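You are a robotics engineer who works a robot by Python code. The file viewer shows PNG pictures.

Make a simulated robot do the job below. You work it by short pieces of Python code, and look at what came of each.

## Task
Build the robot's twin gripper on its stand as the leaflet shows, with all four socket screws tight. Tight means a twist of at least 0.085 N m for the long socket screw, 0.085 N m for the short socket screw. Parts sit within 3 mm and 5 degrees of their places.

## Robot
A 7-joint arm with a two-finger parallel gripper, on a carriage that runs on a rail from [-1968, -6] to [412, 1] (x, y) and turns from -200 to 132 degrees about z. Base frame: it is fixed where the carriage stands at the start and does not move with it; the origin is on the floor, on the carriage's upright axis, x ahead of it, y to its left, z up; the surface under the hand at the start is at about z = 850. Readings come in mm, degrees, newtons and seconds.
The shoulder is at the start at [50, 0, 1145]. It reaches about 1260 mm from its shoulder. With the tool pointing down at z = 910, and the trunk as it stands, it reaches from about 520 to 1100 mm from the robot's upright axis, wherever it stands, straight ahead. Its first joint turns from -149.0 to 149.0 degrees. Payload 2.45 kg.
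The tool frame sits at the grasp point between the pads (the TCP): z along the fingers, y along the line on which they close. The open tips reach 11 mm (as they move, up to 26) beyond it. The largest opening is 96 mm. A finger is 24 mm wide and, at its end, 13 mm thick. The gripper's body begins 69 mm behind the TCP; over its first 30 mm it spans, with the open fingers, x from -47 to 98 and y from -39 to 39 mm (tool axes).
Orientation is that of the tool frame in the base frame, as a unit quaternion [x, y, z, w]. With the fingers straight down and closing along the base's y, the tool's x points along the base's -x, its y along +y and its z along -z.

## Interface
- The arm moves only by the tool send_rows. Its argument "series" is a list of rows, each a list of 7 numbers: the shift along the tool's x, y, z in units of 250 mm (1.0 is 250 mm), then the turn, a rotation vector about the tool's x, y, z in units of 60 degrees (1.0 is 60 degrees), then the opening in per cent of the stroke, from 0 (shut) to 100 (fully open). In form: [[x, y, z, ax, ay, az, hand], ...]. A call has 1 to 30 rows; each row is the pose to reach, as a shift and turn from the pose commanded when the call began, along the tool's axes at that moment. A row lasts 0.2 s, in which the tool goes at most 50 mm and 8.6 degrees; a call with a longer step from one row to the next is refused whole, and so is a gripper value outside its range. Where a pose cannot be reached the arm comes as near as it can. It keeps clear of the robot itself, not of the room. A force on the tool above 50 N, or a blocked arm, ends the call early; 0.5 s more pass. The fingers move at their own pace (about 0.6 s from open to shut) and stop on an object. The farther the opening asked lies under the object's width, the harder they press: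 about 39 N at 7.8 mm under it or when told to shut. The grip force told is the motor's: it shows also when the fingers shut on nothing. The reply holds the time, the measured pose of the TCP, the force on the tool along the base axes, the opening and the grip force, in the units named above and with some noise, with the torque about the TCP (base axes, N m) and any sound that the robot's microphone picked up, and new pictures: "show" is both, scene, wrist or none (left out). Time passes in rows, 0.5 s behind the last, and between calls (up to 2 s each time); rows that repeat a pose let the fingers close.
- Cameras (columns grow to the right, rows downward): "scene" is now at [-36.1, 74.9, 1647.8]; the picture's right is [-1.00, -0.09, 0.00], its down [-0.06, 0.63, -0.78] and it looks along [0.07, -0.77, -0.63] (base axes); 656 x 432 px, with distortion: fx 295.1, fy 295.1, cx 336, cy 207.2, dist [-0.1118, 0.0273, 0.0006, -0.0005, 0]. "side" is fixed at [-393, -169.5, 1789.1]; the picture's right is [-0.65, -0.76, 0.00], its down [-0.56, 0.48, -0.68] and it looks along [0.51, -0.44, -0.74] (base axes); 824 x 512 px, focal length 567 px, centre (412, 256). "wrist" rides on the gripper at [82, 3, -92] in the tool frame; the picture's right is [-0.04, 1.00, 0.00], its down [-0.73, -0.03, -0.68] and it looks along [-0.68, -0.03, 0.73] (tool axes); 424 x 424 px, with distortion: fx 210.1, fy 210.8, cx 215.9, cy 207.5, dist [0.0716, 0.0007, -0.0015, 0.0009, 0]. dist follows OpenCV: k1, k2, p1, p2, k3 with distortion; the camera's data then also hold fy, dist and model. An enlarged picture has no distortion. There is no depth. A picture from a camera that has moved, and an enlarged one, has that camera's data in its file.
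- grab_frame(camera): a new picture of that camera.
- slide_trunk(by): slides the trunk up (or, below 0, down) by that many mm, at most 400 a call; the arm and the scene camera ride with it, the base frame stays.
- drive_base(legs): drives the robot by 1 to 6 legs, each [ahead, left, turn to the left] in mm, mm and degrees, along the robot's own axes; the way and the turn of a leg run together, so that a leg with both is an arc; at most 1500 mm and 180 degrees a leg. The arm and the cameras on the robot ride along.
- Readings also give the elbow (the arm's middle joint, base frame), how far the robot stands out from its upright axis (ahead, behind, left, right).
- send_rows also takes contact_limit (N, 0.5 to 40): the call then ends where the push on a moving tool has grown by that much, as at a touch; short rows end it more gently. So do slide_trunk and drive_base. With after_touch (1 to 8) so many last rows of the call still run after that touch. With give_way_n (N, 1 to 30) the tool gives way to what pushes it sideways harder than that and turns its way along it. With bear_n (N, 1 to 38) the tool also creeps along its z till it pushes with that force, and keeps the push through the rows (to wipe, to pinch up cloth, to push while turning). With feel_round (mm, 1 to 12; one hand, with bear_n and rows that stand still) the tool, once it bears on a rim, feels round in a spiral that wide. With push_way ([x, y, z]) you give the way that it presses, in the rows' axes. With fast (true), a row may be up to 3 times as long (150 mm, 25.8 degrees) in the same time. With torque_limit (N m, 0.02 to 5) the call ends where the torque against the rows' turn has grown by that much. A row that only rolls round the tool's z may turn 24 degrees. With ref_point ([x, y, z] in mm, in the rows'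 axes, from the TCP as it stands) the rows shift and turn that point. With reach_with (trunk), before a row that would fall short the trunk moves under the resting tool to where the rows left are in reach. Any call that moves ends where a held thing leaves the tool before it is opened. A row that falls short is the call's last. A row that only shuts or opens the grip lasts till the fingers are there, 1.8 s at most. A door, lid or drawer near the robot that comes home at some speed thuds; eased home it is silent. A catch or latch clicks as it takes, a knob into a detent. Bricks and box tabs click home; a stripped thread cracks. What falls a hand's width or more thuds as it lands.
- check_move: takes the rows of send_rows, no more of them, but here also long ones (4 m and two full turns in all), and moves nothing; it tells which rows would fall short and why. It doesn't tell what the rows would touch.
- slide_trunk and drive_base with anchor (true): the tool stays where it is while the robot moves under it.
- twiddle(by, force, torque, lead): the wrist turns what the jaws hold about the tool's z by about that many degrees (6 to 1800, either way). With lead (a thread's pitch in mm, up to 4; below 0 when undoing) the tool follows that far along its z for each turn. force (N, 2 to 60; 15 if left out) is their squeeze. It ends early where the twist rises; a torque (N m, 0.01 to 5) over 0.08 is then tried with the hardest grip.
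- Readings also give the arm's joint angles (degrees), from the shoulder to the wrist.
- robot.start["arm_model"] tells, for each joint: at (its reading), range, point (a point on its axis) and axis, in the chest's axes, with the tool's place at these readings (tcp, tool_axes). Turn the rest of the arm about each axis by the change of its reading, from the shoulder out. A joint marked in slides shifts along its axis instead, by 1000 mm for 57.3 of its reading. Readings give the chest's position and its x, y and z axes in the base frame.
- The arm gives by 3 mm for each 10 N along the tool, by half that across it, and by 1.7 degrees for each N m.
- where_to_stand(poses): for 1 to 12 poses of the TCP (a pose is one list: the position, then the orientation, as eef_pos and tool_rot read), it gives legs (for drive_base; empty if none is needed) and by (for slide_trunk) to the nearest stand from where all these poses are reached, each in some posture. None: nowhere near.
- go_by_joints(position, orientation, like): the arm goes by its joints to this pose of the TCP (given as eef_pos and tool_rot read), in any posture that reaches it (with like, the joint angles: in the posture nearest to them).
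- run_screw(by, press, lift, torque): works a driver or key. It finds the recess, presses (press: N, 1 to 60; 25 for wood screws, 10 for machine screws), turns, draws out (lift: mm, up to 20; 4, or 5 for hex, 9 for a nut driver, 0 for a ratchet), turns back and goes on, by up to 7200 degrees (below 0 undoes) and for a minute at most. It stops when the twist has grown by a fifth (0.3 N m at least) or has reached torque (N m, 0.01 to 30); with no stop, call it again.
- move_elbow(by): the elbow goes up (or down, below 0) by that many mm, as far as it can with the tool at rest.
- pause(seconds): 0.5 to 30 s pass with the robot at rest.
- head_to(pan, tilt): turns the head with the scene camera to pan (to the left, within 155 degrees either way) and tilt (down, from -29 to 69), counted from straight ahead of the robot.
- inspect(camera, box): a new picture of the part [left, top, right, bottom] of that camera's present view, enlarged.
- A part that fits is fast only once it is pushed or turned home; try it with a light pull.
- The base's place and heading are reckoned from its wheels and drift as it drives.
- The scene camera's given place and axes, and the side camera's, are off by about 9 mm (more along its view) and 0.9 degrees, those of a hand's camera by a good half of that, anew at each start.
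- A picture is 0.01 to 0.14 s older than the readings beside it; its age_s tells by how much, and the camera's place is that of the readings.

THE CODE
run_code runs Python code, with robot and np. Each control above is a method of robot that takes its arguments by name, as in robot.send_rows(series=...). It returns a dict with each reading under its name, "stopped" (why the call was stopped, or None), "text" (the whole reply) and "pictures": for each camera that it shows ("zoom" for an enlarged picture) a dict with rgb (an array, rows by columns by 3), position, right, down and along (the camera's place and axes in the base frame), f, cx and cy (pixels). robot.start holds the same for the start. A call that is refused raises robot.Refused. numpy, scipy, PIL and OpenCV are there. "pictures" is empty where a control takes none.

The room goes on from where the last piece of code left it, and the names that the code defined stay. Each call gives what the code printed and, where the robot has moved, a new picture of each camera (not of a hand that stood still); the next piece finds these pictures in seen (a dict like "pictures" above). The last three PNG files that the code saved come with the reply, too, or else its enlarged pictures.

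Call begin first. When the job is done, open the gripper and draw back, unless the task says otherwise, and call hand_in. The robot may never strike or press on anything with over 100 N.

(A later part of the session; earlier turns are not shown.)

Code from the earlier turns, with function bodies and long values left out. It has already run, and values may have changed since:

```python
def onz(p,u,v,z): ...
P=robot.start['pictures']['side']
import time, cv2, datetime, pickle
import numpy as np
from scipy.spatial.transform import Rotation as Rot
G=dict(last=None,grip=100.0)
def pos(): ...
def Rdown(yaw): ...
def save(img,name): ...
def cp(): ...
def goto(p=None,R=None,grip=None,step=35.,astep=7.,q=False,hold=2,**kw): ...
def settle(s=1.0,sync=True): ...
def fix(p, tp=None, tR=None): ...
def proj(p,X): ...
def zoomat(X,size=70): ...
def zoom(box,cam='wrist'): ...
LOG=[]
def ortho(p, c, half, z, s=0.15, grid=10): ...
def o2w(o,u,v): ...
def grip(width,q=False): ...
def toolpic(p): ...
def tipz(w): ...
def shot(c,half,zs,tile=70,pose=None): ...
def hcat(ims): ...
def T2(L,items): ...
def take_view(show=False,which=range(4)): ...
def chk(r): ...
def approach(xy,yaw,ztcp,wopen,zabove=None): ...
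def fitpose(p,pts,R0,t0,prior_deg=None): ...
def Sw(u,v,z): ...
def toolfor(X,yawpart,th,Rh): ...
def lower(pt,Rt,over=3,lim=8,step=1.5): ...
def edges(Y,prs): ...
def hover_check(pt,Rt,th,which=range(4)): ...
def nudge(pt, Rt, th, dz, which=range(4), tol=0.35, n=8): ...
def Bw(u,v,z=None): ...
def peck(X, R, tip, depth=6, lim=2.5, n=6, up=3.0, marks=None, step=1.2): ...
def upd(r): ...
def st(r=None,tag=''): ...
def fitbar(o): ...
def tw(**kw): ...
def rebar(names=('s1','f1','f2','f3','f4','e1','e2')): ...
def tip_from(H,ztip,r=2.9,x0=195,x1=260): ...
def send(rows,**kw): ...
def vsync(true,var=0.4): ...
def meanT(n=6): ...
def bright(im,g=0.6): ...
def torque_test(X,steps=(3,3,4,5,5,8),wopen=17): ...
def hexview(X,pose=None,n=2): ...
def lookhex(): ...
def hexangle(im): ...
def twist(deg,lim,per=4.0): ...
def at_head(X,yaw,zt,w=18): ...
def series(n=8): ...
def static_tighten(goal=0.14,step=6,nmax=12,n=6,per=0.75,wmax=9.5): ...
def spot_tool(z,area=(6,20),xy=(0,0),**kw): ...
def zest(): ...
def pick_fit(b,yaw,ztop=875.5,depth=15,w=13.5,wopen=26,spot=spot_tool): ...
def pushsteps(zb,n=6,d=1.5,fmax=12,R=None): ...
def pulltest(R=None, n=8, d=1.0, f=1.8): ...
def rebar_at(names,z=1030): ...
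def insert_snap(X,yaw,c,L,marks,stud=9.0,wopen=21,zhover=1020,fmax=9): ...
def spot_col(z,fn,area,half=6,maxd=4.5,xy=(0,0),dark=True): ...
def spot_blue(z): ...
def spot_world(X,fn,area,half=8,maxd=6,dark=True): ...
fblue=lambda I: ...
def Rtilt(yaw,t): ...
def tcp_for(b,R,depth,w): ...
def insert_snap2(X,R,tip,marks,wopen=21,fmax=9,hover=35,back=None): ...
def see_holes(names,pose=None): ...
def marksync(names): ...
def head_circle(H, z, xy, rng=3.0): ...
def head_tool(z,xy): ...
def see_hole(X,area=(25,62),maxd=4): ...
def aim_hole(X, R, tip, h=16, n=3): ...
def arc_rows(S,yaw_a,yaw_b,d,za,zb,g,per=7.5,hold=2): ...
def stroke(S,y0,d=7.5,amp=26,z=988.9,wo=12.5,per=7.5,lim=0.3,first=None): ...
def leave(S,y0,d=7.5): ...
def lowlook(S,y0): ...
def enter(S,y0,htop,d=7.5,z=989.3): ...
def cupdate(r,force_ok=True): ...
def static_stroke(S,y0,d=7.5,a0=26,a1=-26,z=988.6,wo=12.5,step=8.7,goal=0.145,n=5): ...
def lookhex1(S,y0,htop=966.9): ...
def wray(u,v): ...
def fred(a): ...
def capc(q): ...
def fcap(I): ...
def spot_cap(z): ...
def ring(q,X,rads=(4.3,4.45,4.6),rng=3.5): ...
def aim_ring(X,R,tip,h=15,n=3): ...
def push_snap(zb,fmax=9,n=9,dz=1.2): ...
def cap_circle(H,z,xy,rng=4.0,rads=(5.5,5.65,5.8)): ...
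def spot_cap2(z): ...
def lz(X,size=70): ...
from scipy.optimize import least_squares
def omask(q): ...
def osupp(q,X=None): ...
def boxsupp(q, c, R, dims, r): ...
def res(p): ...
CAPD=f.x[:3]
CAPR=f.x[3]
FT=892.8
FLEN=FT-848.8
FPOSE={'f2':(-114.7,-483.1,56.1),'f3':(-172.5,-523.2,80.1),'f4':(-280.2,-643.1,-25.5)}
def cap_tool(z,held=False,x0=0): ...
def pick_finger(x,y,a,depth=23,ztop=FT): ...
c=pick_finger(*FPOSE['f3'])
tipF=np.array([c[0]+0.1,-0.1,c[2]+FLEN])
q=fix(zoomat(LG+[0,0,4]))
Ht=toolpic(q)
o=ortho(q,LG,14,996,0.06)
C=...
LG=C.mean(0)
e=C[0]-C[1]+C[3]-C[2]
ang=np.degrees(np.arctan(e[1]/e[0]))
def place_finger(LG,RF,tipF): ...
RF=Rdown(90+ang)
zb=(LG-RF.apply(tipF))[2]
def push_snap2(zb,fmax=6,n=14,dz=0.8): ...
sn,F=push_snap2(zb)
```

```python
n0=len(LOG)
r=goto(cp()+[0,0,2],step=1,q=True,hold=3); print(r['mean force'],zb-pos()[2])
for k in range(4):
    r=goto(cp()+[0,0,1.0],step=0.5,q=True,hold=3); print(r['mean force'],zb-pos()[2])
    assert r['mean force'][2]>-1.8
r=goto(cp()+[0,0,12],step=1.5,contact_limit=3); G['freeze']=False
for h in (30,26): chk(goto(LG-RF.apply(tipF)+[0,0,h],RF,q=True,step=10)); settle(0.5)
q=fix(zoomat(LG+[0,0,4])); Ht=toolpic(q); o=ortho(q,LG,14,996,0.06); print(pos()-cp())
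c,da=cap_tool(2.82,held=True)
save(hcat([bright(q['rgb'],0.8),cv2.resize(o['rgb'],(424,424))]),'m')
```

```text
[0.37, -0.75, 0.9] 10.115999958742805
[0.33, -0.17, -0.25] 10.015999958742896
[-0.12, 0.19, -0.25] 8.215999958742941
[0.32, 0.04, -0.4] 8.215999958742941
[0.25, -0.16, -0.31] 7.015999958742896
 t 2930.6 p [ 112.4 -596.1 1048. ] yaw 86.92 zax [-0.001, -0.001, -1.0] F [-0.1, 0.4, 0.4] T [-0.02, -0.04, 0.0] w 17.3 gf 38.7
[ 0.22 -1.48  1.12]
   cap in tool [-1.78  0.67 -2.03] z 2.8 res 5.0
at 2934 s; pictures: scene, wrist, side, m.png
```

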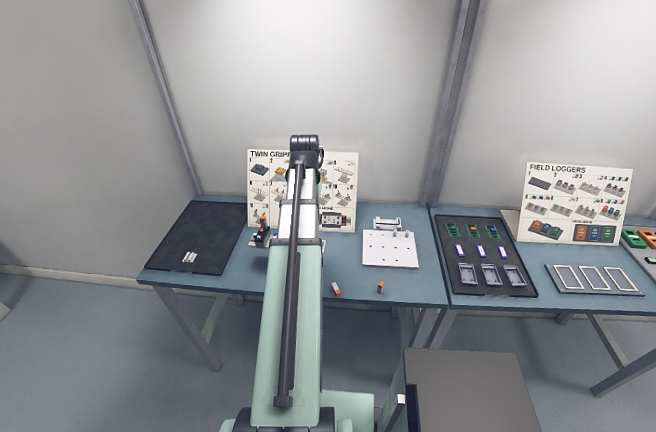

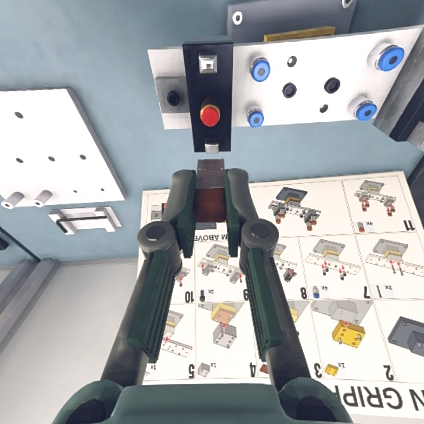

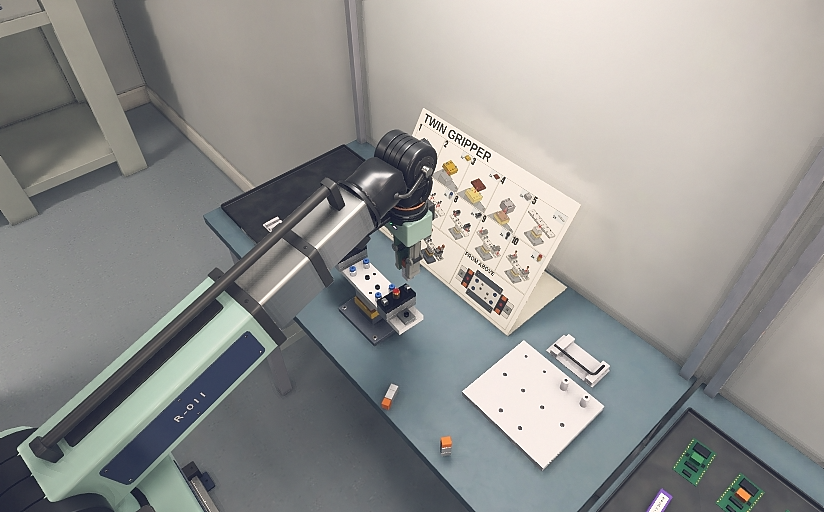

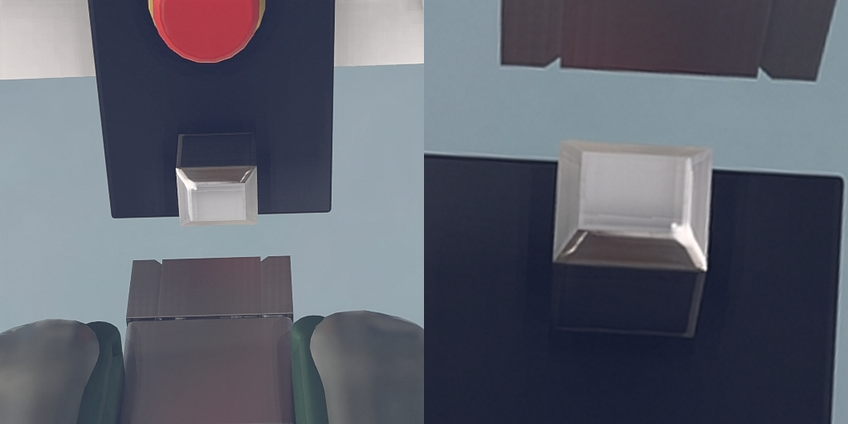

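```python
C=np.array([o2w(o,(u-424)*o['rgb'].shape[1]/424,v*o['rgb'].shape[0]/424) for u,v in ((560,140),(713,148),(708,272),(553,263))]); LG2=C.mean(0); print(LG2,LG)
print('part near bottom edge',onz(Ht,133,260,tipF[2]),onz(Ht,290,256,tipF[2]),tipF)
LG=(LG+LG2)/2
def heard(n0): return [l['text'][l['text'].find('heard'):][:14] for l in LOG[n0:] if 'heard' in l['text']]
def place_finger(LG,RF,tipF):
    n0=len(LOG)
    chk(goto(LG-RF.apply(tipF)+[0,0,14],RF,q=True,step=6)); settle(0.6)
    chk(goto(LG-RF.apply(tipF)+[0,0,8],RF,q=True,step=6)); settle(0.6)
    zb=(LG-RF.apply(tipF))[2]; G['freeze']=True
    ok=peck(LG,RF,tipF,depth=5,lim=3,up=5,n=4); print(ok)
    assert ok
    sn,F=push_snap2(zb,fmax=8)
    assert sn
    send([[0,0,0,0,0,0,27/.96]]*3); G['freeze']=False; settle(0.6,sync=False)
    q=fix(zoomat(LG+RF.apply([4,0,0])+[0,0,4])); save(bright(q['rgb'],0.7),'m')
    chk(goto(cp()+[0,0,55],step=10,q=True)); print(heard(n0))
place_finger(LG,RF,tipF)
```

```text
[ 114.36 -597.58  996.  ] [ 114.18 -597.14  996.  ]
part near bottom edge [ 6.37 -8.54 46.82] [ 6.32  8.54 46.82] [-0.95 -0.1  46.82]
 peck 0 dz -5.9 xy [-0.22 -0.58] F [0.6, -0.2, -1.0]
True
  cmd 5.8 meas 6.5 F [-0.16 -0.19 -0.15] T [0.0, -0.02, 0.02] []
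  cmd 6.6 meas 7.0 F [-1.1  -0.16  0.33] T [0.02, 0.05, 0.03] []
  cmd 7.4 meas 7.0 F [-1.69 -0.23 -0.28] T [-0.05, 0.04, -0.02] []
  cmd 8.2 meas 8.4 F [-0.53  0.18 -0.37] T [0.03, 0.0, -0.03] []
  cmd 9.0 meas 10.7 F [ 0.2   0.01 -0.04] T [0.0, 0.0, 0.03] []
  cmd 9.8 meas 10.7 F [-0.06  0.29 -0.63] T [0.03, 0.0, 0.02] []
  cmd 10.6 meas 10.8 F [ 0.44 -0.19  2.94] T [0.03, -0.02, -0.01] []
   >> heard: snap
  cmd 11.4 meas 10.7 F [-0.94 -0.38  5.74] T [-0.01, 0.02, 0.01] ['heard: snap']
['heard: snap']
at 2958 s; pictures: scene, wrist, side, m.png
```

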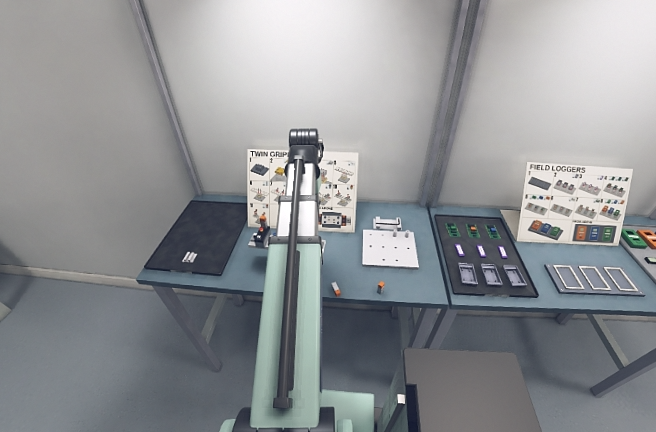

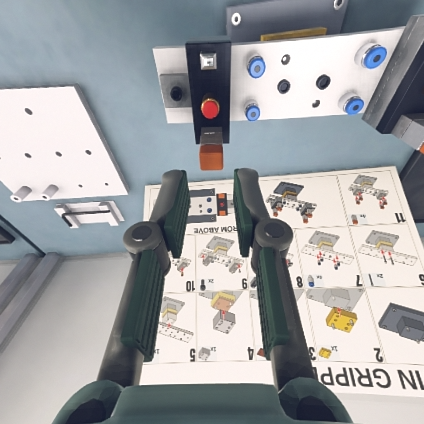

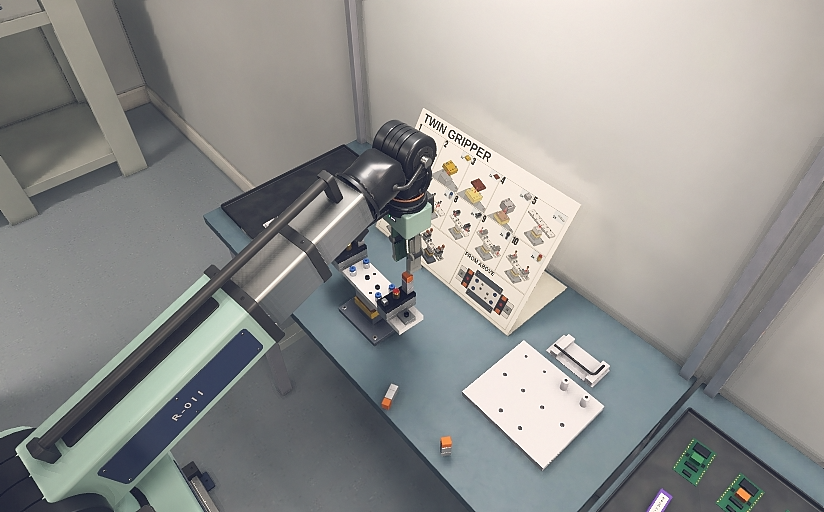

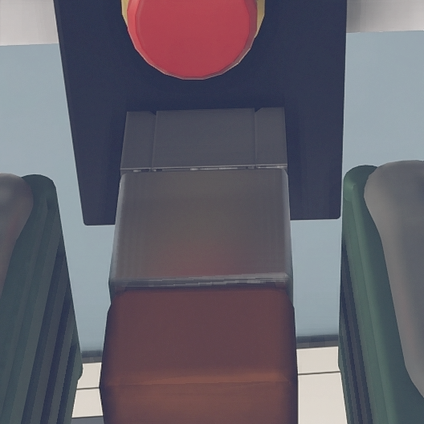

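```python
print([(l['time'],l['text'][l['text'].find('heard'):][:20]) for l in LOG if 'heard' in l['text']])
chk(goto([0,-560,1090],110,q=True)); chk(goto([-110,-495,990],146,q=True))
c=pick_finger(*FPOSE['f2']); print(c)
tipF=np.array([c[0]+0.1,-0.1,c[2]+FLEN]); RF=Rdown(87)
chk(goto([-100,-510,1000],140,q=True)); chk(goto([0,-540,1105],95,q=True)); chk(goto([273,-552,1105],RF,q=True)); settle()
LG=np.array([273.3,-552.3,996.])
for h in (34,30,26): chk(goto(LG-RF.apply(tipF)+[0,0,h],RF,q=True,step=10)); settle(0.5)
q=fix(zoomat(LG+[0,0,4])); Ht=toolpic(q); o=ortho(q,LG,14,996,0.06); print(pos()-cp())
save(hcat([bright(q['rgb'],0.8),cv2.resize(o['rgb'],(424,424))]),'m')
```

```text
[(1157.8, 'heard: snap'), (1208.3, 'heard: snap'), (1274.0, 'heard: snap'), (1326.5, 'heard: snap'), (2660.6, 'heard: snap'), (2714.4, 'heard: snap'), (2843.1, 'heard: snap'), (2896.9, 'heard: snap'), (2901.6, 'heard: pop'), (2953.8, 'heard: snap')]
   cap in tool [ 1.04 -0.54 -0.29] z 32.5 res 0.5
[-114.87 -483.77  892.8 ]
   cap in tool [ 1.12 -0.58 -0.32] z 3.4 res 1.6
grip t 2972.1 p [-113.3 -484.   895.3] yaw 146.28 zax [0.004, 0.005, -1.0] F [0.4, -0.4, 0.2] T [0.0, -0.03, -0.01] w 17.4 gf 38.5
   cap in tool [0.61 0.11 0.33] z 3.4 res 3.1
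[0.61 0.11 3.4 ]
[-1.46 -0.56 -1.12]
at 2986 s; pictures: scene, wrist, side, m.png
```

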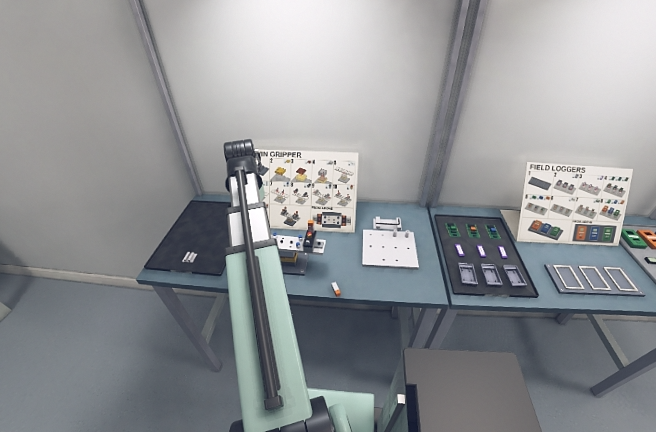

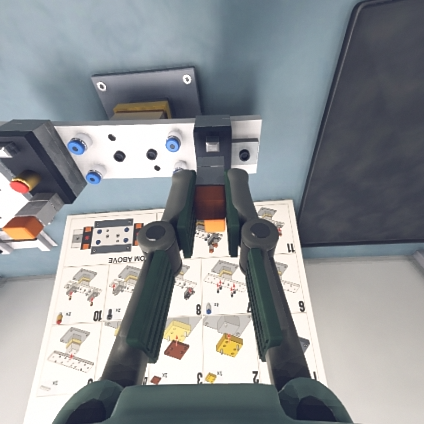

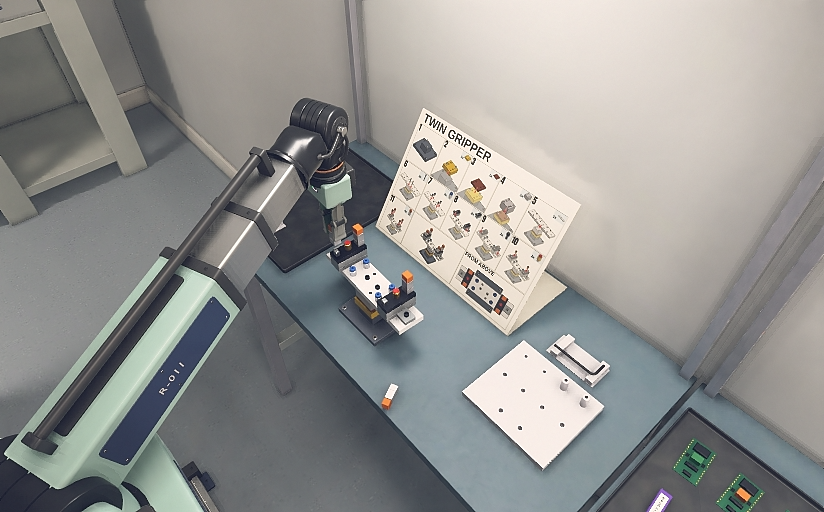

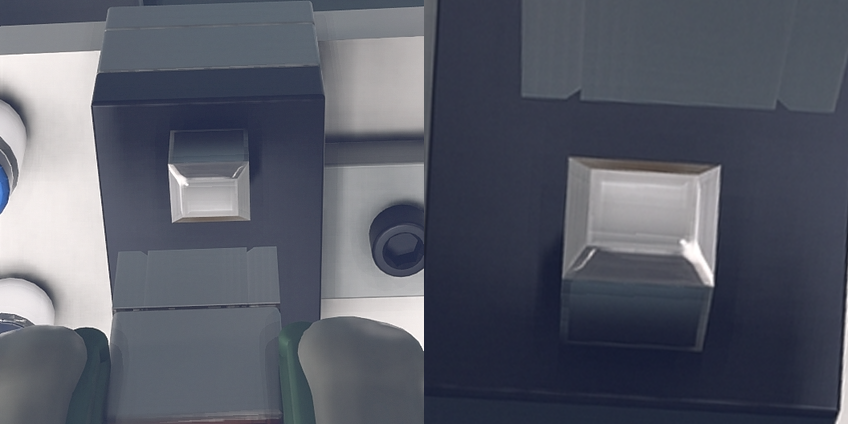

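```python
C=np.array([o2w(o,(u-424)*o['rgb'].shape[1]/424,v*o['rgb'].shape[0]/424) for u,v in ((569,157),(721,165),(714,286),(563,279))]); LG=C.mean(0); print(LG)
e=C[0]-C[1]+C[3]-C[2]; ang=np.degrees(np.arctan(e[1]/e[0])); print(ang)
a_,b_=onz(Ht,118,251,tipF[2]),onz(Ht,276,246.5,tipF[2]); print('part near bottom edge',a_,b_,tipF)
tipF[0]=(tipF[0]+(a_[0]+b_[0])/2-7.27)/2; RF=Rdown(90+ang)
place_finger(LG,RF,tipF)
```

```text
[ 272.94 -551.68  996.  ]
-2.834111016306507
part near bottom edge [ 7.86 -8.74 47.4 ] [ 7.87  8.37 47.4 ] [ 0.71 -0.1  47.4 ]
 peck 0 dz -3.8 xy [-0.11  0.93] F [-0.8, 0.4, -0.2]
True
  cmd 5.8 meas 5.4 F [-0.1  -0.39 -0.18] T [-0.03, 0.02, 0.02] []
  cmd 6.6 meas 7.1 F [ 0.8   0.14 -0.03] T [0.01, -0.06, 0.03] []
  cmd 7.4 meas 9.0 F [-0.7  -0.2  -0.36] T [-0.01, 0.0, 0.02] []
  cmd 8.2 meas 8.0 F [ 0.33 -0.03 -0.57] T [-0.04, -0.01, -0.01] []
  cmd 9.0 meas 9.1 F [-0.54  1.25  0.01] T [0.03, 0.02, 0.02] []
  cmd 9.8 meas 9.0 F [ 0.84  0.5  -0.55] T [0.0, -0.06, 0.01] []
   >> heard: snap
  cmd 10.6 meas 10.5 F [ 0.32 -0.25  2.9 ] T [0.09, -0.1, 0.05] ['heard: snap']
['heard: snap']
at 3008 s; pictures: scene, wrist, side, m.png
```

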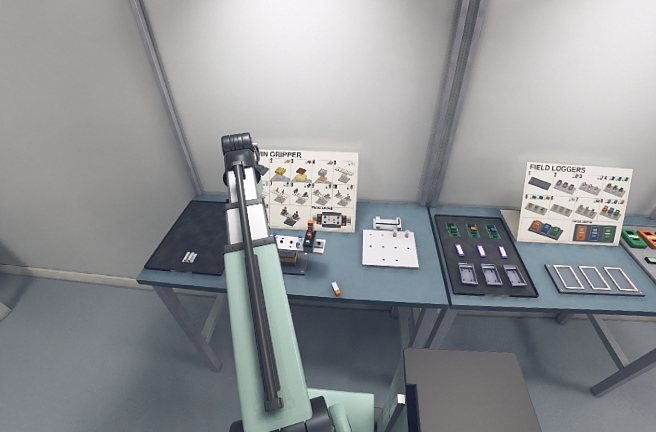

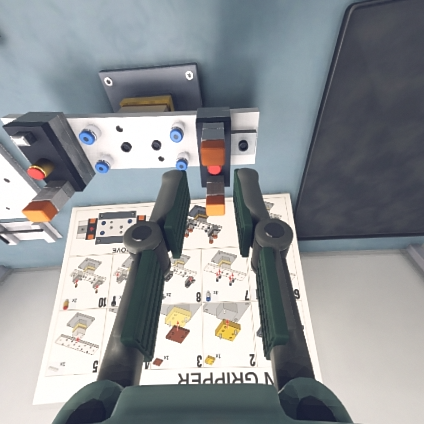

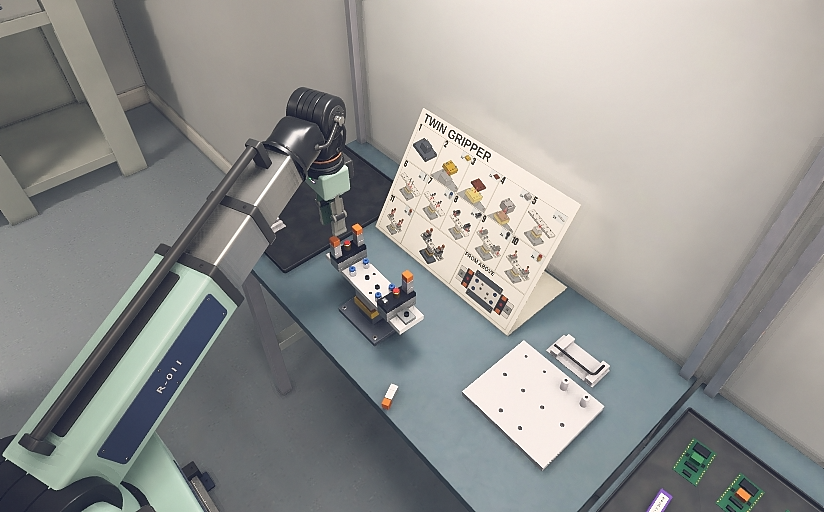

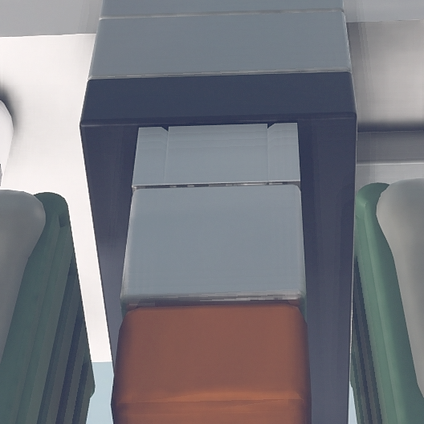

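```python
chk(goto([150,-530,1100],100,q=True)); chk(goto([20,-510,1090],115.5,q=True,grip=30/.96)); chk(goto([25,-500,960],115.5,q=True)); chk(goto([30,-487,925],115.5,q=True)); settle()
def rowto(p,R): return [float(x) for x in (*(G['CR'].inv().apply(np.array(p)-cp())/250.),*(np.degrees((G['CR'].inv()*R).as_rotvec())/60.),30)]
print(robot.check_move(series=[rowto([28,-482,878],Rdown(115.5))])['text'][:500]); print(G['last']['text'][:600])
X=np.array([24.9,-475.4,866.1]); q=shot(X,28,(849,867)); o=ortho(q,X,32,866.1,0.1); save(o['rgb'],'m'); print(o['rgb'].shape)
```

```text
every row is in reach
time: 3017.4
eef_pos: [31.1, -485.6, 926.0]
tool_rot: [0.534, 0.846, -0.002, 0.001]
wrist_force: [0.1, 0.4, 0.7]
mean force: [-0.24, 0.0, 0.0]
wrist_torque: [0.02, 0.01, 0.05]
grip_width: 30.0
grasp_force: 0.2
joint angles: [92.3, 89.7, 0.7, 0.7, 0.0, -89.5, -27.8]
elbow: [32.2, -385.5, 1145.2]
trunk travel left (down, up): [-650.0, 60.0]
robot x, y, heading: [-2.2, 2.1, 0.2]
stands out: [623.0, 2178.0, 220.0, 535.0]
chest position: [1.1, 0.4, 1145.6]
chest axes: [[1.0, 0.0, 0.0], [0.0, 1.0, 0.0], [0.0, 0.0, 1.0]]
head pan, tilt: [-84.6, 39.2]
(640, 640, 3)
at 3017 s; pictures: scene, wrist, side, m.png
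```

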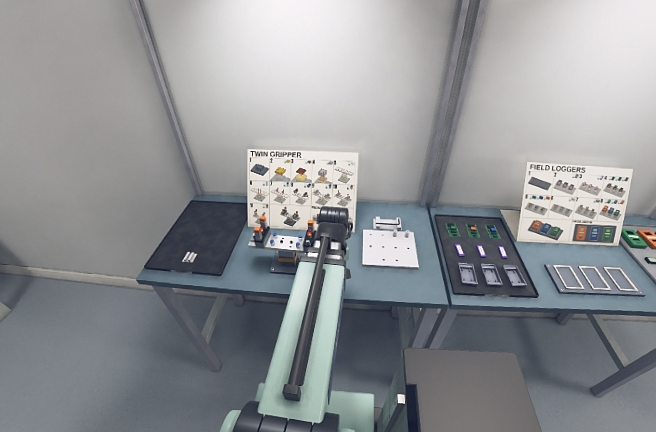

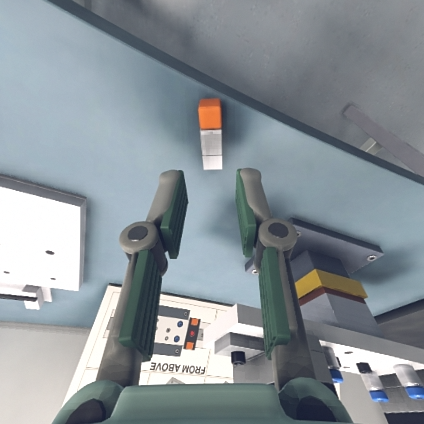

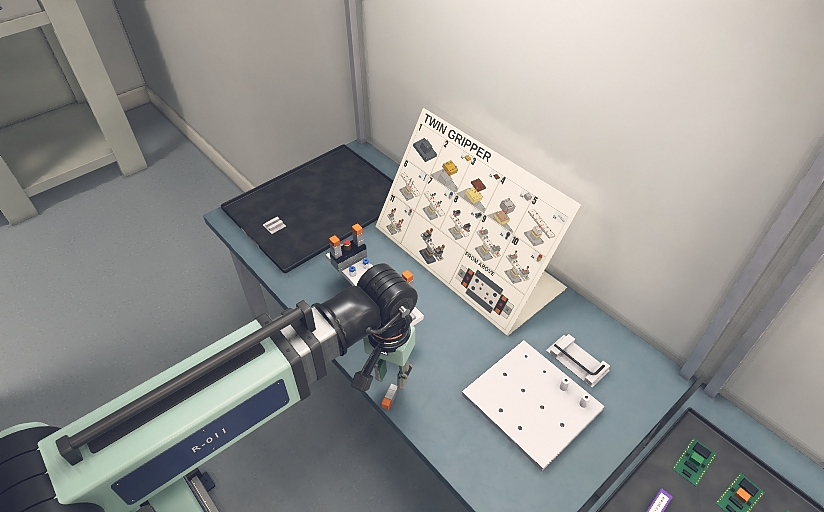

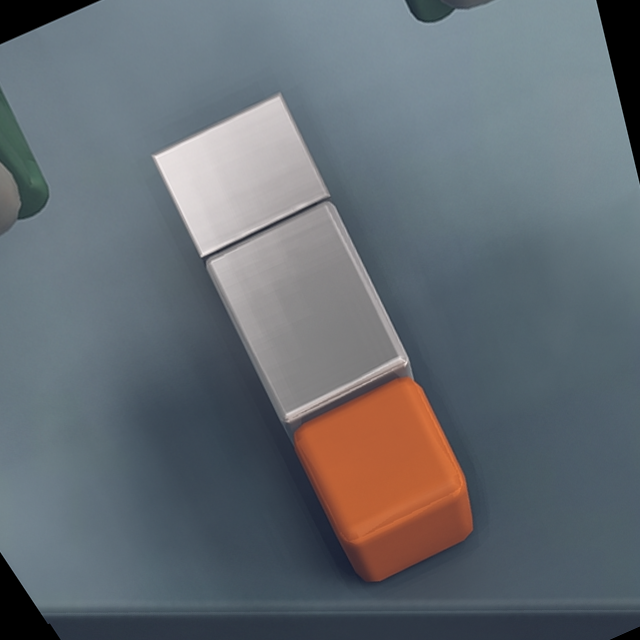

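```python
gp=np.array([27.3,-478.8])
chk(goto([*gp,900],115.9,q=True,step=10)); settle(0.5)
chk(goto([*gp,878.6],115.9,step=3,contact_limit=3)); settle(0.5)
grip(18,q=True); r=grip(0); r=settle(0.5); zg=zest(); print(r['mean force'],zg)
chk(goto(cp()+[0,0,30],step=6,q=True))
chk(goto([-20,-510,915],150,q=True)); chk(goto([-60,-535,905],180,q=True)); settle(0.5)
chk(goto([-60,-535,zg+5],180,q=True,step=5)); settle(0.5)
r=goto([-60,-535,zg-2],180,step=0.7,contact_limit=2.5); r=settle(0.5,sync=False); print(r['mean force'],pos()[2]-zg)
```

```text
t 3022.0 p [  25.8 -479.6  876.9] yaw 115.99 zax [-0.001, -0.002, -1.0] F [0.1, 0.7, 0.7] T [-0.01, 0.02, 0.01] w 30.0 gf 0.1
grip t 3025.1 p [  25.8 -479.5  876.9] yaw 115.99 zax [-0.0, -0.004, -1.0] F [-0.7, -0.5, 0.4] T [-0.03, 0.0, 0.01] w 14.5 gf 39.4
[0.06, -0.38, 0.69] 877.5882868518743
  (cmd/meas differ [ 0.3  2.4 -2.3] [ 0.3  2.4 -2.3] )
   >> stopped in row 13: contact
STOP t 3038.9 p [ -60.1 -536.6  878.1] yaw -179.89 zax [0.0, -0.002, -1.0] F [0.5, -0.3, -0.1] T [-0.04, -0.02, -0.01] w 14.5 gf 38.4
[-0.21, -0.29, 0.34] 0.5117131481257502
at 3039 s; pictures: scene, wrist, side
```

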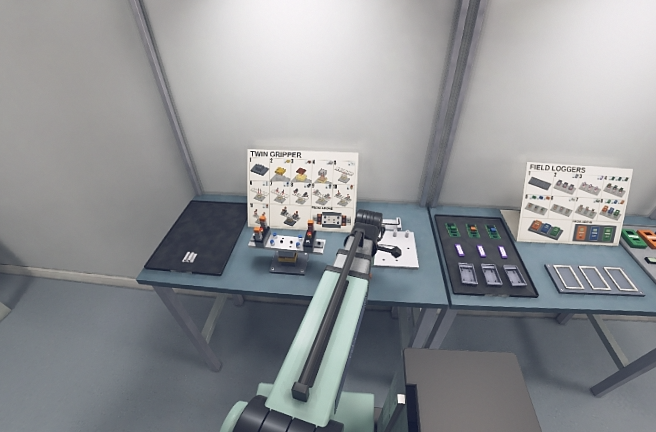

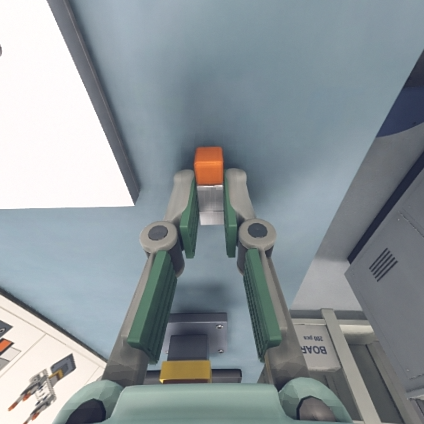

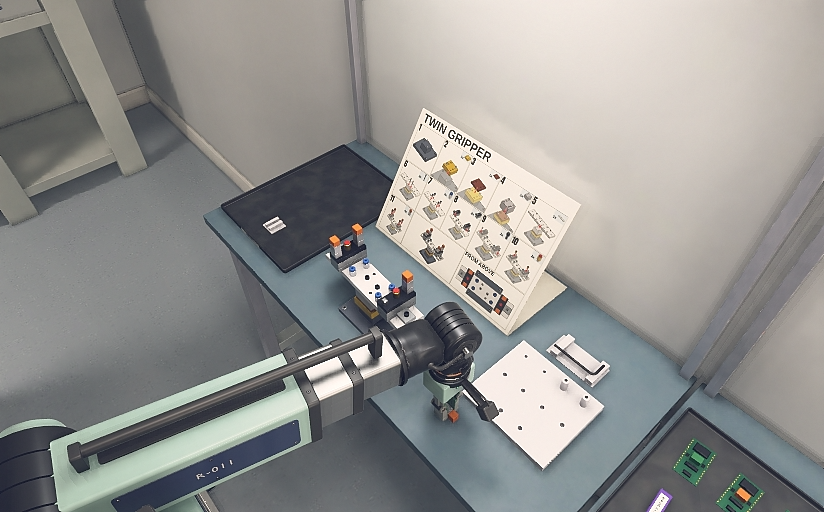

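```python
grip(28,q=True); chk(goto(cp()+[0,0,45],step=8,q=True)); settle()
X=np.array([-64,-535,866.1]); q=shot(X,28,(849,867)); o=ortho(q,X,32,866.1,0.1); save(o['rgb'],'m')
chk(goto([-70,-535,960],90,q=True)); chk(goto([-80,-535,950],0,q=True))
Rp=Rtilt(0,50); Rs=Rtilt(0,-40)
print(robot.check_move(series=[rowto([-100,-535,930],Rp),rowto([-82,-535,876],Rp),rowto([-140,-535,940],Rp),rowto([-190,-535,940],Rs),rowto([-190,-535,885],Rs)])['text'][:500])
```

```text
every row is in reach
at 3051 s; pictures: scene, wrist, side, m.png
```

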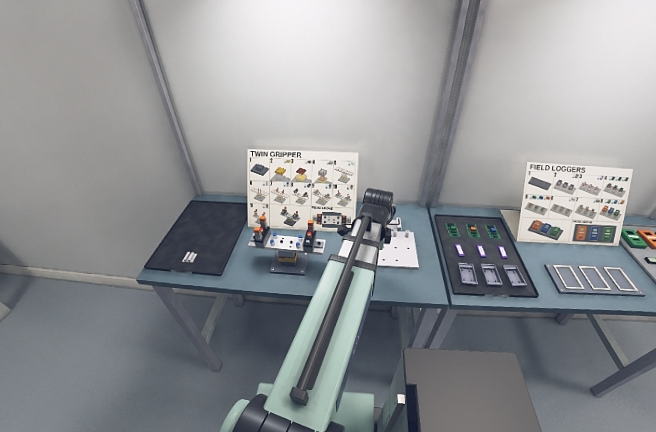

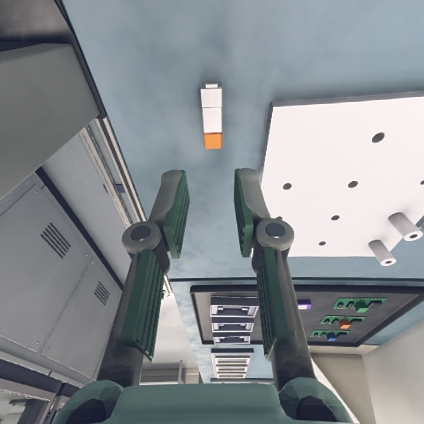

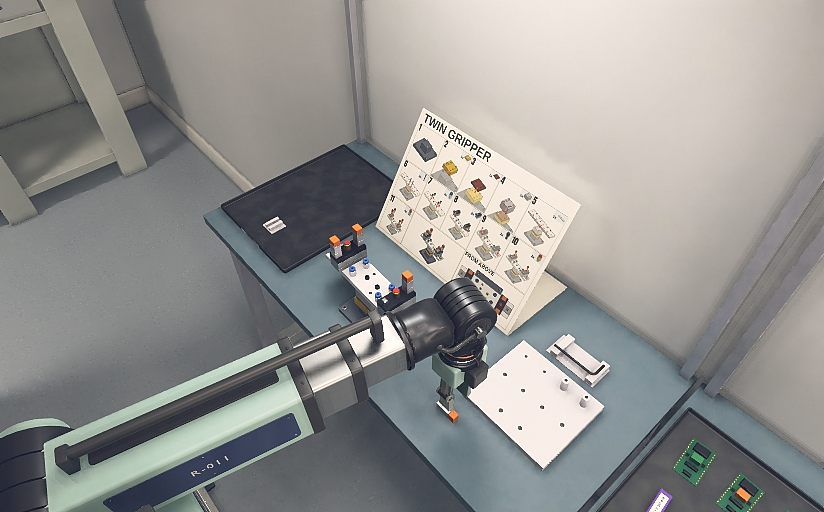

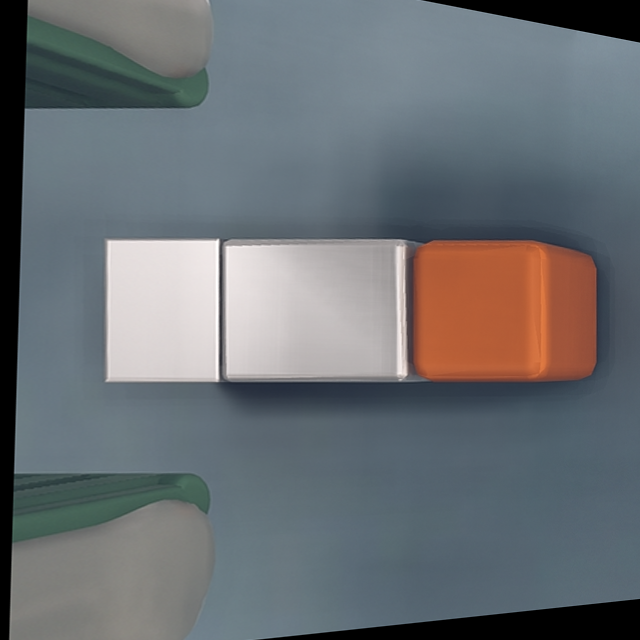

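```python
T0=np.array([-80.6,-535.9,877.3])
chk(goto([-95,-535.9,935],Rp,q=True,grip=28/.96)); chk(goto(T0+[0,0,24],Rp,q=True,step=10)); settle()
q=fix(zoomat(np.array([-62,-536,866.]))); print(onz(q,212,212,866.1))
r=goto(T0,Rp,step=2.5,contact_limit=3); settle(0.6)
q2=fix(zoomat(np.array([-62,-536,866.]))); save(hcat([q['rgb'],q2['rgb']]),'m')
```

```text
[ -62.01 -535.95  866.1 ]
 t 3059.2 p [ -80.4 -535.3  877.1] yaw 0.24 zax [0.765, -0.001, -0.644] F [1.1, 0.4, -0.9] T [0.02, -0.02, -0.02] w 27.7 gf 0.0
at 3060 s; pictures: scene, wrist, side, m.png
```

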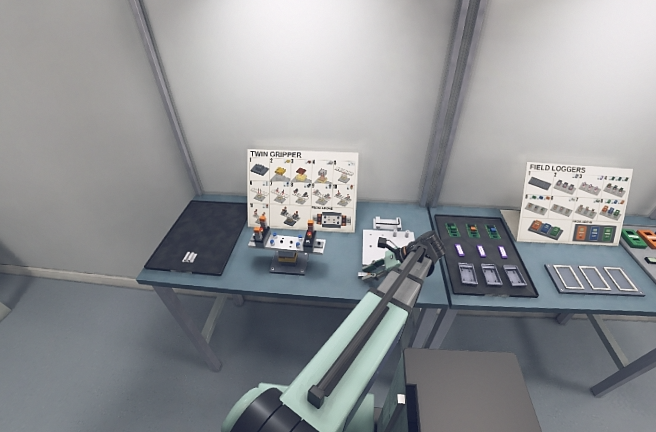

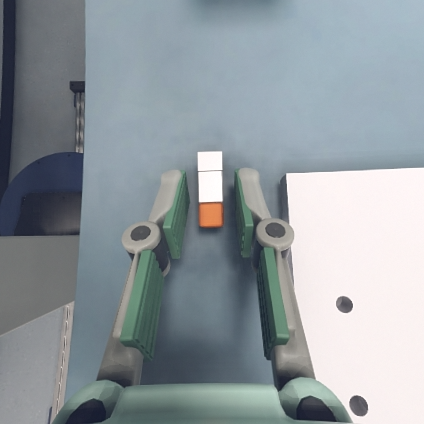

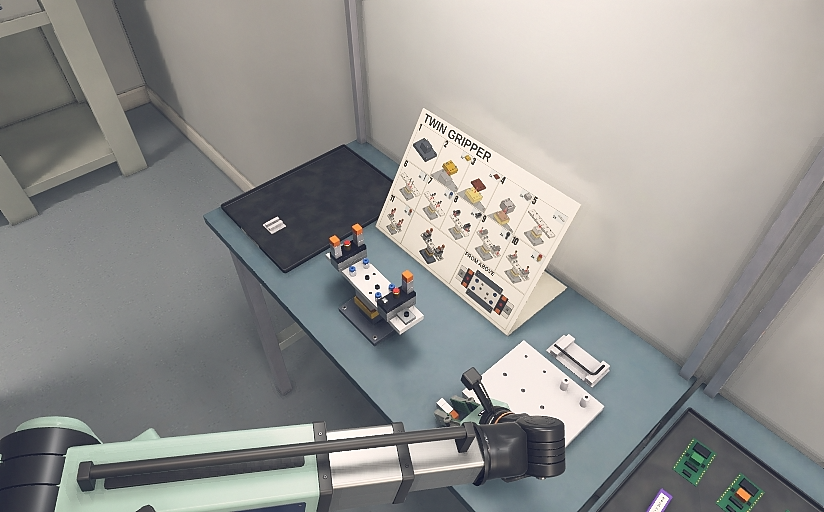

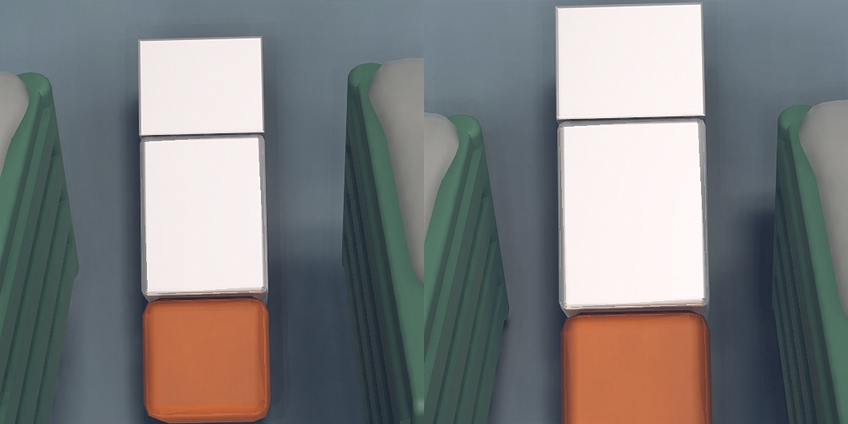

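```python
grip(18,q=True); r=grip(0); r=settle(0.5); print(r['mean force'],pos())
chk(goto(cp()+[0,0,20],step=5,q=True)); chk(goto([-120,-535,950],Rp,q=True)); chk(goto([-160,-535,955],Rdown(0),q=True)); chk(goto([-185,-535,930],Rs,q=True)); settle(0.5)
chk(goto([-185,-535,900],Rs,q=True,step=6,contact_limit=4)); settle(0.5)
chk(goto([-185,-535,892],Rs,q=True,step=3,contact_limit=3)); settle(0.5)
r=goto([-185,-535,884],Rs,step=0.6,contact_limit=2.5); r=settle(0.5,sync=False); print(r['mean force'],pos())
q=fix(zoomat(np.array([-204.7,-535,865.]))); save(q['rgb'],'m')
u,v=np.ravel(proj(P['side'] if 'side' in P else P,np.array([-200,-535,875.]))); s_=zoom([u-45,v-40,u+45,v+30],'side'); save(s_['rgb'],'s')
```

```text
grip t 3062.6 p [ -80.4 -535.3  877.1] yaw 0.24 zax [0.765, -0.001, -0.644] F [-0.5, -0.3, 0.0] T [-0.02, -0.02, -0.02] w 14.2 gf 38.7
[-0.23, 0.03, -0.21] [ -80.4 -535.3  877.1]
   >> stopped in row 10: contact
STOP t 3078.5 p [-185.6 -535.4  888.1] yaw -0.14 zax [-0.646, 0.001, -0.763] F [-0.3, 0.4, 0.7] T [0.0, 0.01, -0.02] w 14.2 gf 38.9
[-0.13, -0.11, 0.35] [-185.6 -535.4  888.1]
at 3079 s; pictures: scene, wrist, side, m.png, s.png
```

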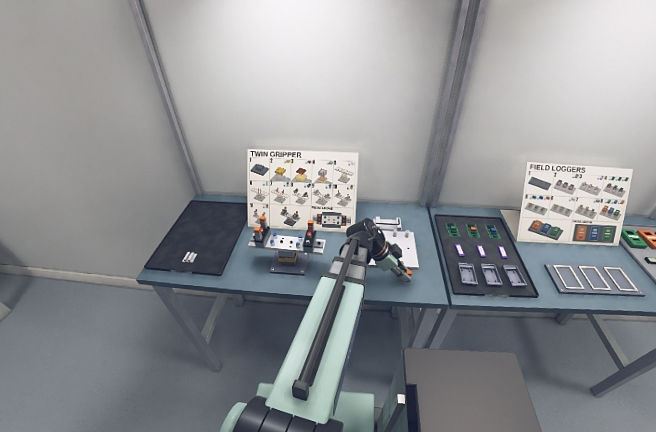

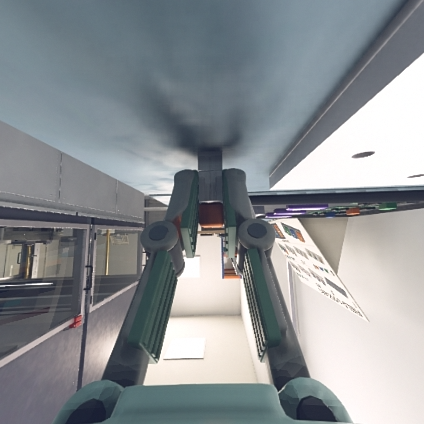

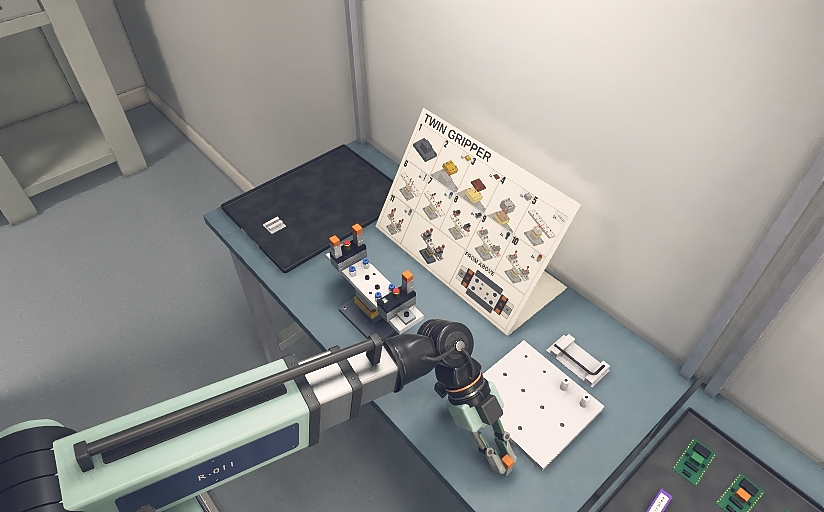

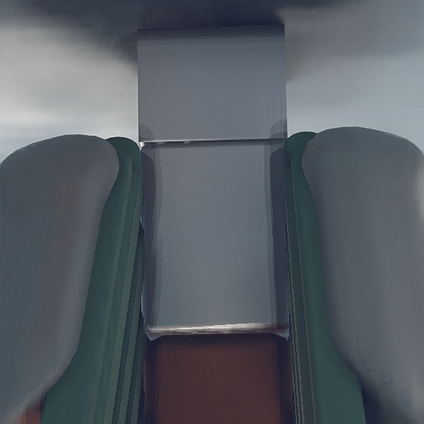

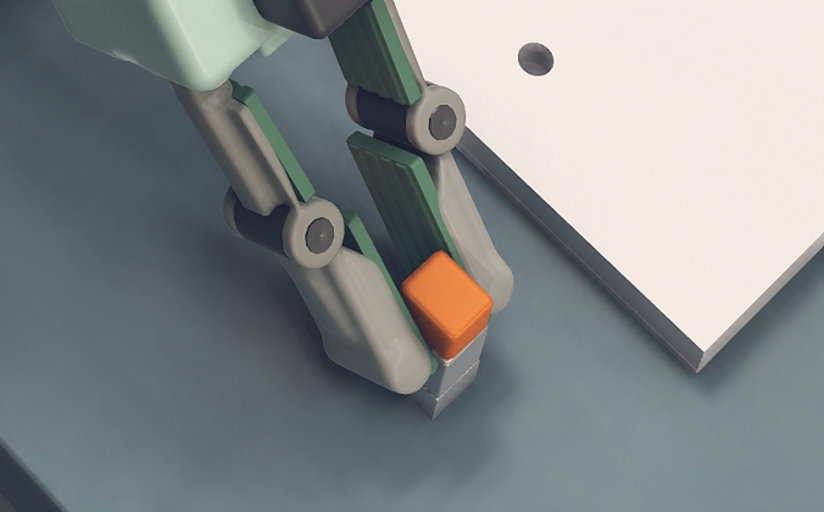

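```python
grip(20,q=True); grip(32,q=True); chk(goto(cp()+[25,0,45],Rs,step=8,q=True)); chk(goto([-190,-535,965],Rdown(20),q=True)); chk(goto([-205,-535,955],90,q=True)); settle()
q=fix(zoomat(np.array([-205,-535,885.]))); s=osupp(q)
f=least_squares(lambda p:boxsupp(q,np.r_[p[:2],FT],Rot.from_euler('z',p[2],degrees=True),CAPD,CAPR)-s,[-205,-535,0],loss='soft_l1'); print(f.x,np.std(f.fun))
assert np.std(f.fun)<4 and abs(f.x[2])<10
c=pick_finger(*f.x); print(c)
tipF=np.array([c[0]+0.1,-0.1,c[2]+FLEN]); RF=Rdown(87)
chk(goto([-180,-540,1000],90,q=True)); chk(goto([0,-545,1105],90,q=True)); chk(goto([117,-546,1105],RF,q=True)); settle()
LG=np.array([117,-546.2,996.])
for h in (34,30,26): chk(goto(LG-RF.apply(tipF)+[0,0,h],RF,q=True,step=10)); settle(0.5)
q=fix(zoomat(LG+[0,0,4])); Ht=toolpic(q); o=ortho(q,LG,14,996,0.06); print(pos()-cp())
save(hcat([bright(q['rgb'],0.8),cv2.resize(o['rgb'],(424,424))]),'m')
```

```text
[-204.93 -535.19    0.04] 1.7585065249386145
   cap in tool [-0.69 -0.81  0.52] z 32.4 res 2.5
[-205.09 -536.11  892.8 ]
   cap in tool [ -2.49   2.58 -29.06] z 2.8 res 41.5
   cap in tool [ 0.93 -0.34 -1.02] z 2.7 res 31.4
grip t 3102.3 p [-203.6 -538.   895.4] yaw 89.67 zax [-0.007, 0.004, -1.0] F [-0.4, 0.1, 0.9] T [0.04, 0.01, 0.0] w 17.2 gf 39.2
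   cap in tool [ 0.96 -0.35 -1.46] z 2.7 res 39.5
[ 0.96 -0.35  2.74]
[-0.85  0.4  -0.87]
at 3115 s; pictures: scene, wrist, side, m.png
```

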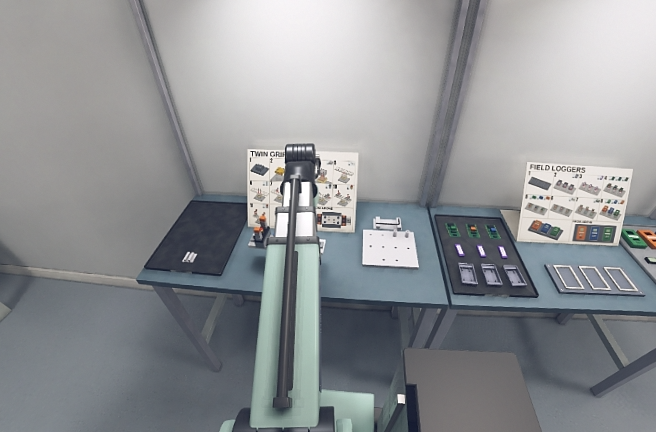

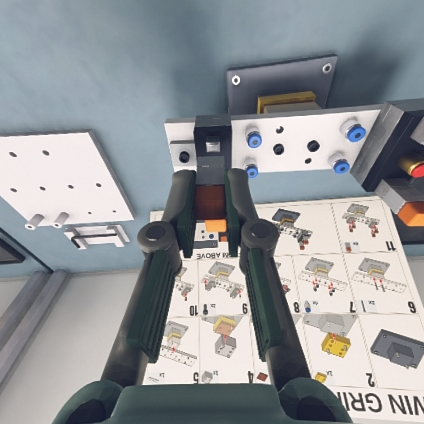

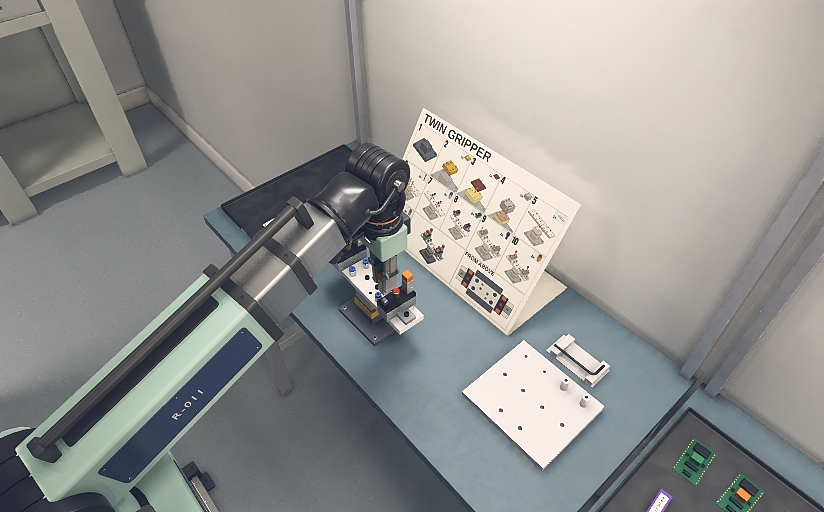

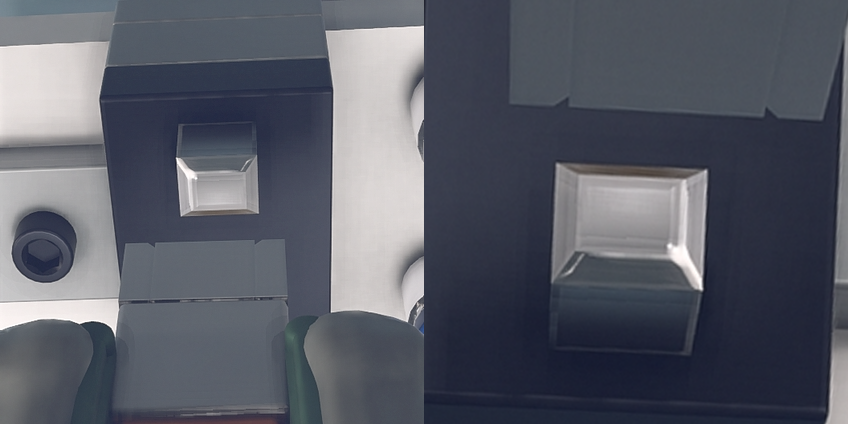

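```python
C=np.array([o2w(o,(u-424)*o['rgb'].shape[1]/424,v*o['rgb'].shape[0]/424) for u,v in ((555,163),(708,169),(703,291),(551,283))]); LG=C.mean(0); print(LG)
e=C[0]-C[1]+C[3]-C[2]; ang=np.degrees(np.arctan(e[1]/e[0])); print(ang)
a_,b_=onz(Ht,125,243,tipF[2]),onz(Ht,285,238.5,tipF[2]); print('part near bottom edge',a_,b_,tipF)
tipF[0]=(a_[0]+b_[0])/2-7.27; RF=Rdown(90+ang)
assert abs(tipF[0])<3
place_finger(LG,RF,tipF)
```

```text
[ 117.47 -545.26  996.  ]
-2.6281254575765067
part near bottom edge [ 8.48 -8.55 46.74] [ 8.48  8.67 46.74] [ 1.06 -0.1  46.74]
   >> stopped in row 10: contact
STOP t 3123.3 p [ 116.5 -546.9 1041.5] yaw 87.41 zax [-0.0, -0.003, -1.0] F [0.5, -0.9, 0.0] T [-0.01, 0.01, -0.01] w 17.2 gf 38.8
 peck 0 dz -1.2 xy [-1.01 -0.42] F [0.5, -0.9, 0.0]
   >> stopped in row 9: contact
STOP t 3128.3 p [ 118.1 -545.3 1041.9] yaw 87.41 zax [-0.002, -0.004, -1.0] F [-0.9, -0.3, 1.1] T [-0.03, 0.0, -0.03] w 17.2 gf 39.2
 peck 1 dz -0.8 xy [0.59 1.18] F [-0.9, -0.3, 1.1]
   >> stopped in row 10: contact
STOP t 3133.5 p [ 116.3 -546.3 1041.9] yaw 87.41 zax [-0.003, -0.003, -1.0] F [-0.9, 0.5, -1.5] T [0.03, 0.03, -0.01] w 17.2 gf 39.3
 peck 2 dz -0.8 xy [-1.21  0.18] F [-0.9, 0.5, -1.5]
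   >> stopped in row 9: contact
STOP t 3138.5 p [ 117.7 -547.9 1042.5] yaw 87.41 zax [-0.004, 0.007, -1.0] F [-0.8, -0.5, -0.1] T [0.0, 0.05, 0.03] w 17.2 gf 38.8
 peck 3 dz -0.2 xy [ 0.19 -1.42] F [-0.8, -0.5, -0.1]
False
Traceback (most recent call last):
  File "code170", line 6, in <module>
    place_finger(LG,RF,tipF)
    ~~~~~~~~~~~~^^^^^^^^^^^^
  File "code161", line 11, in place_finger
    assert ok
           ^^
AssertionError
at 3140 s; pictures: scene, wrist, side
```

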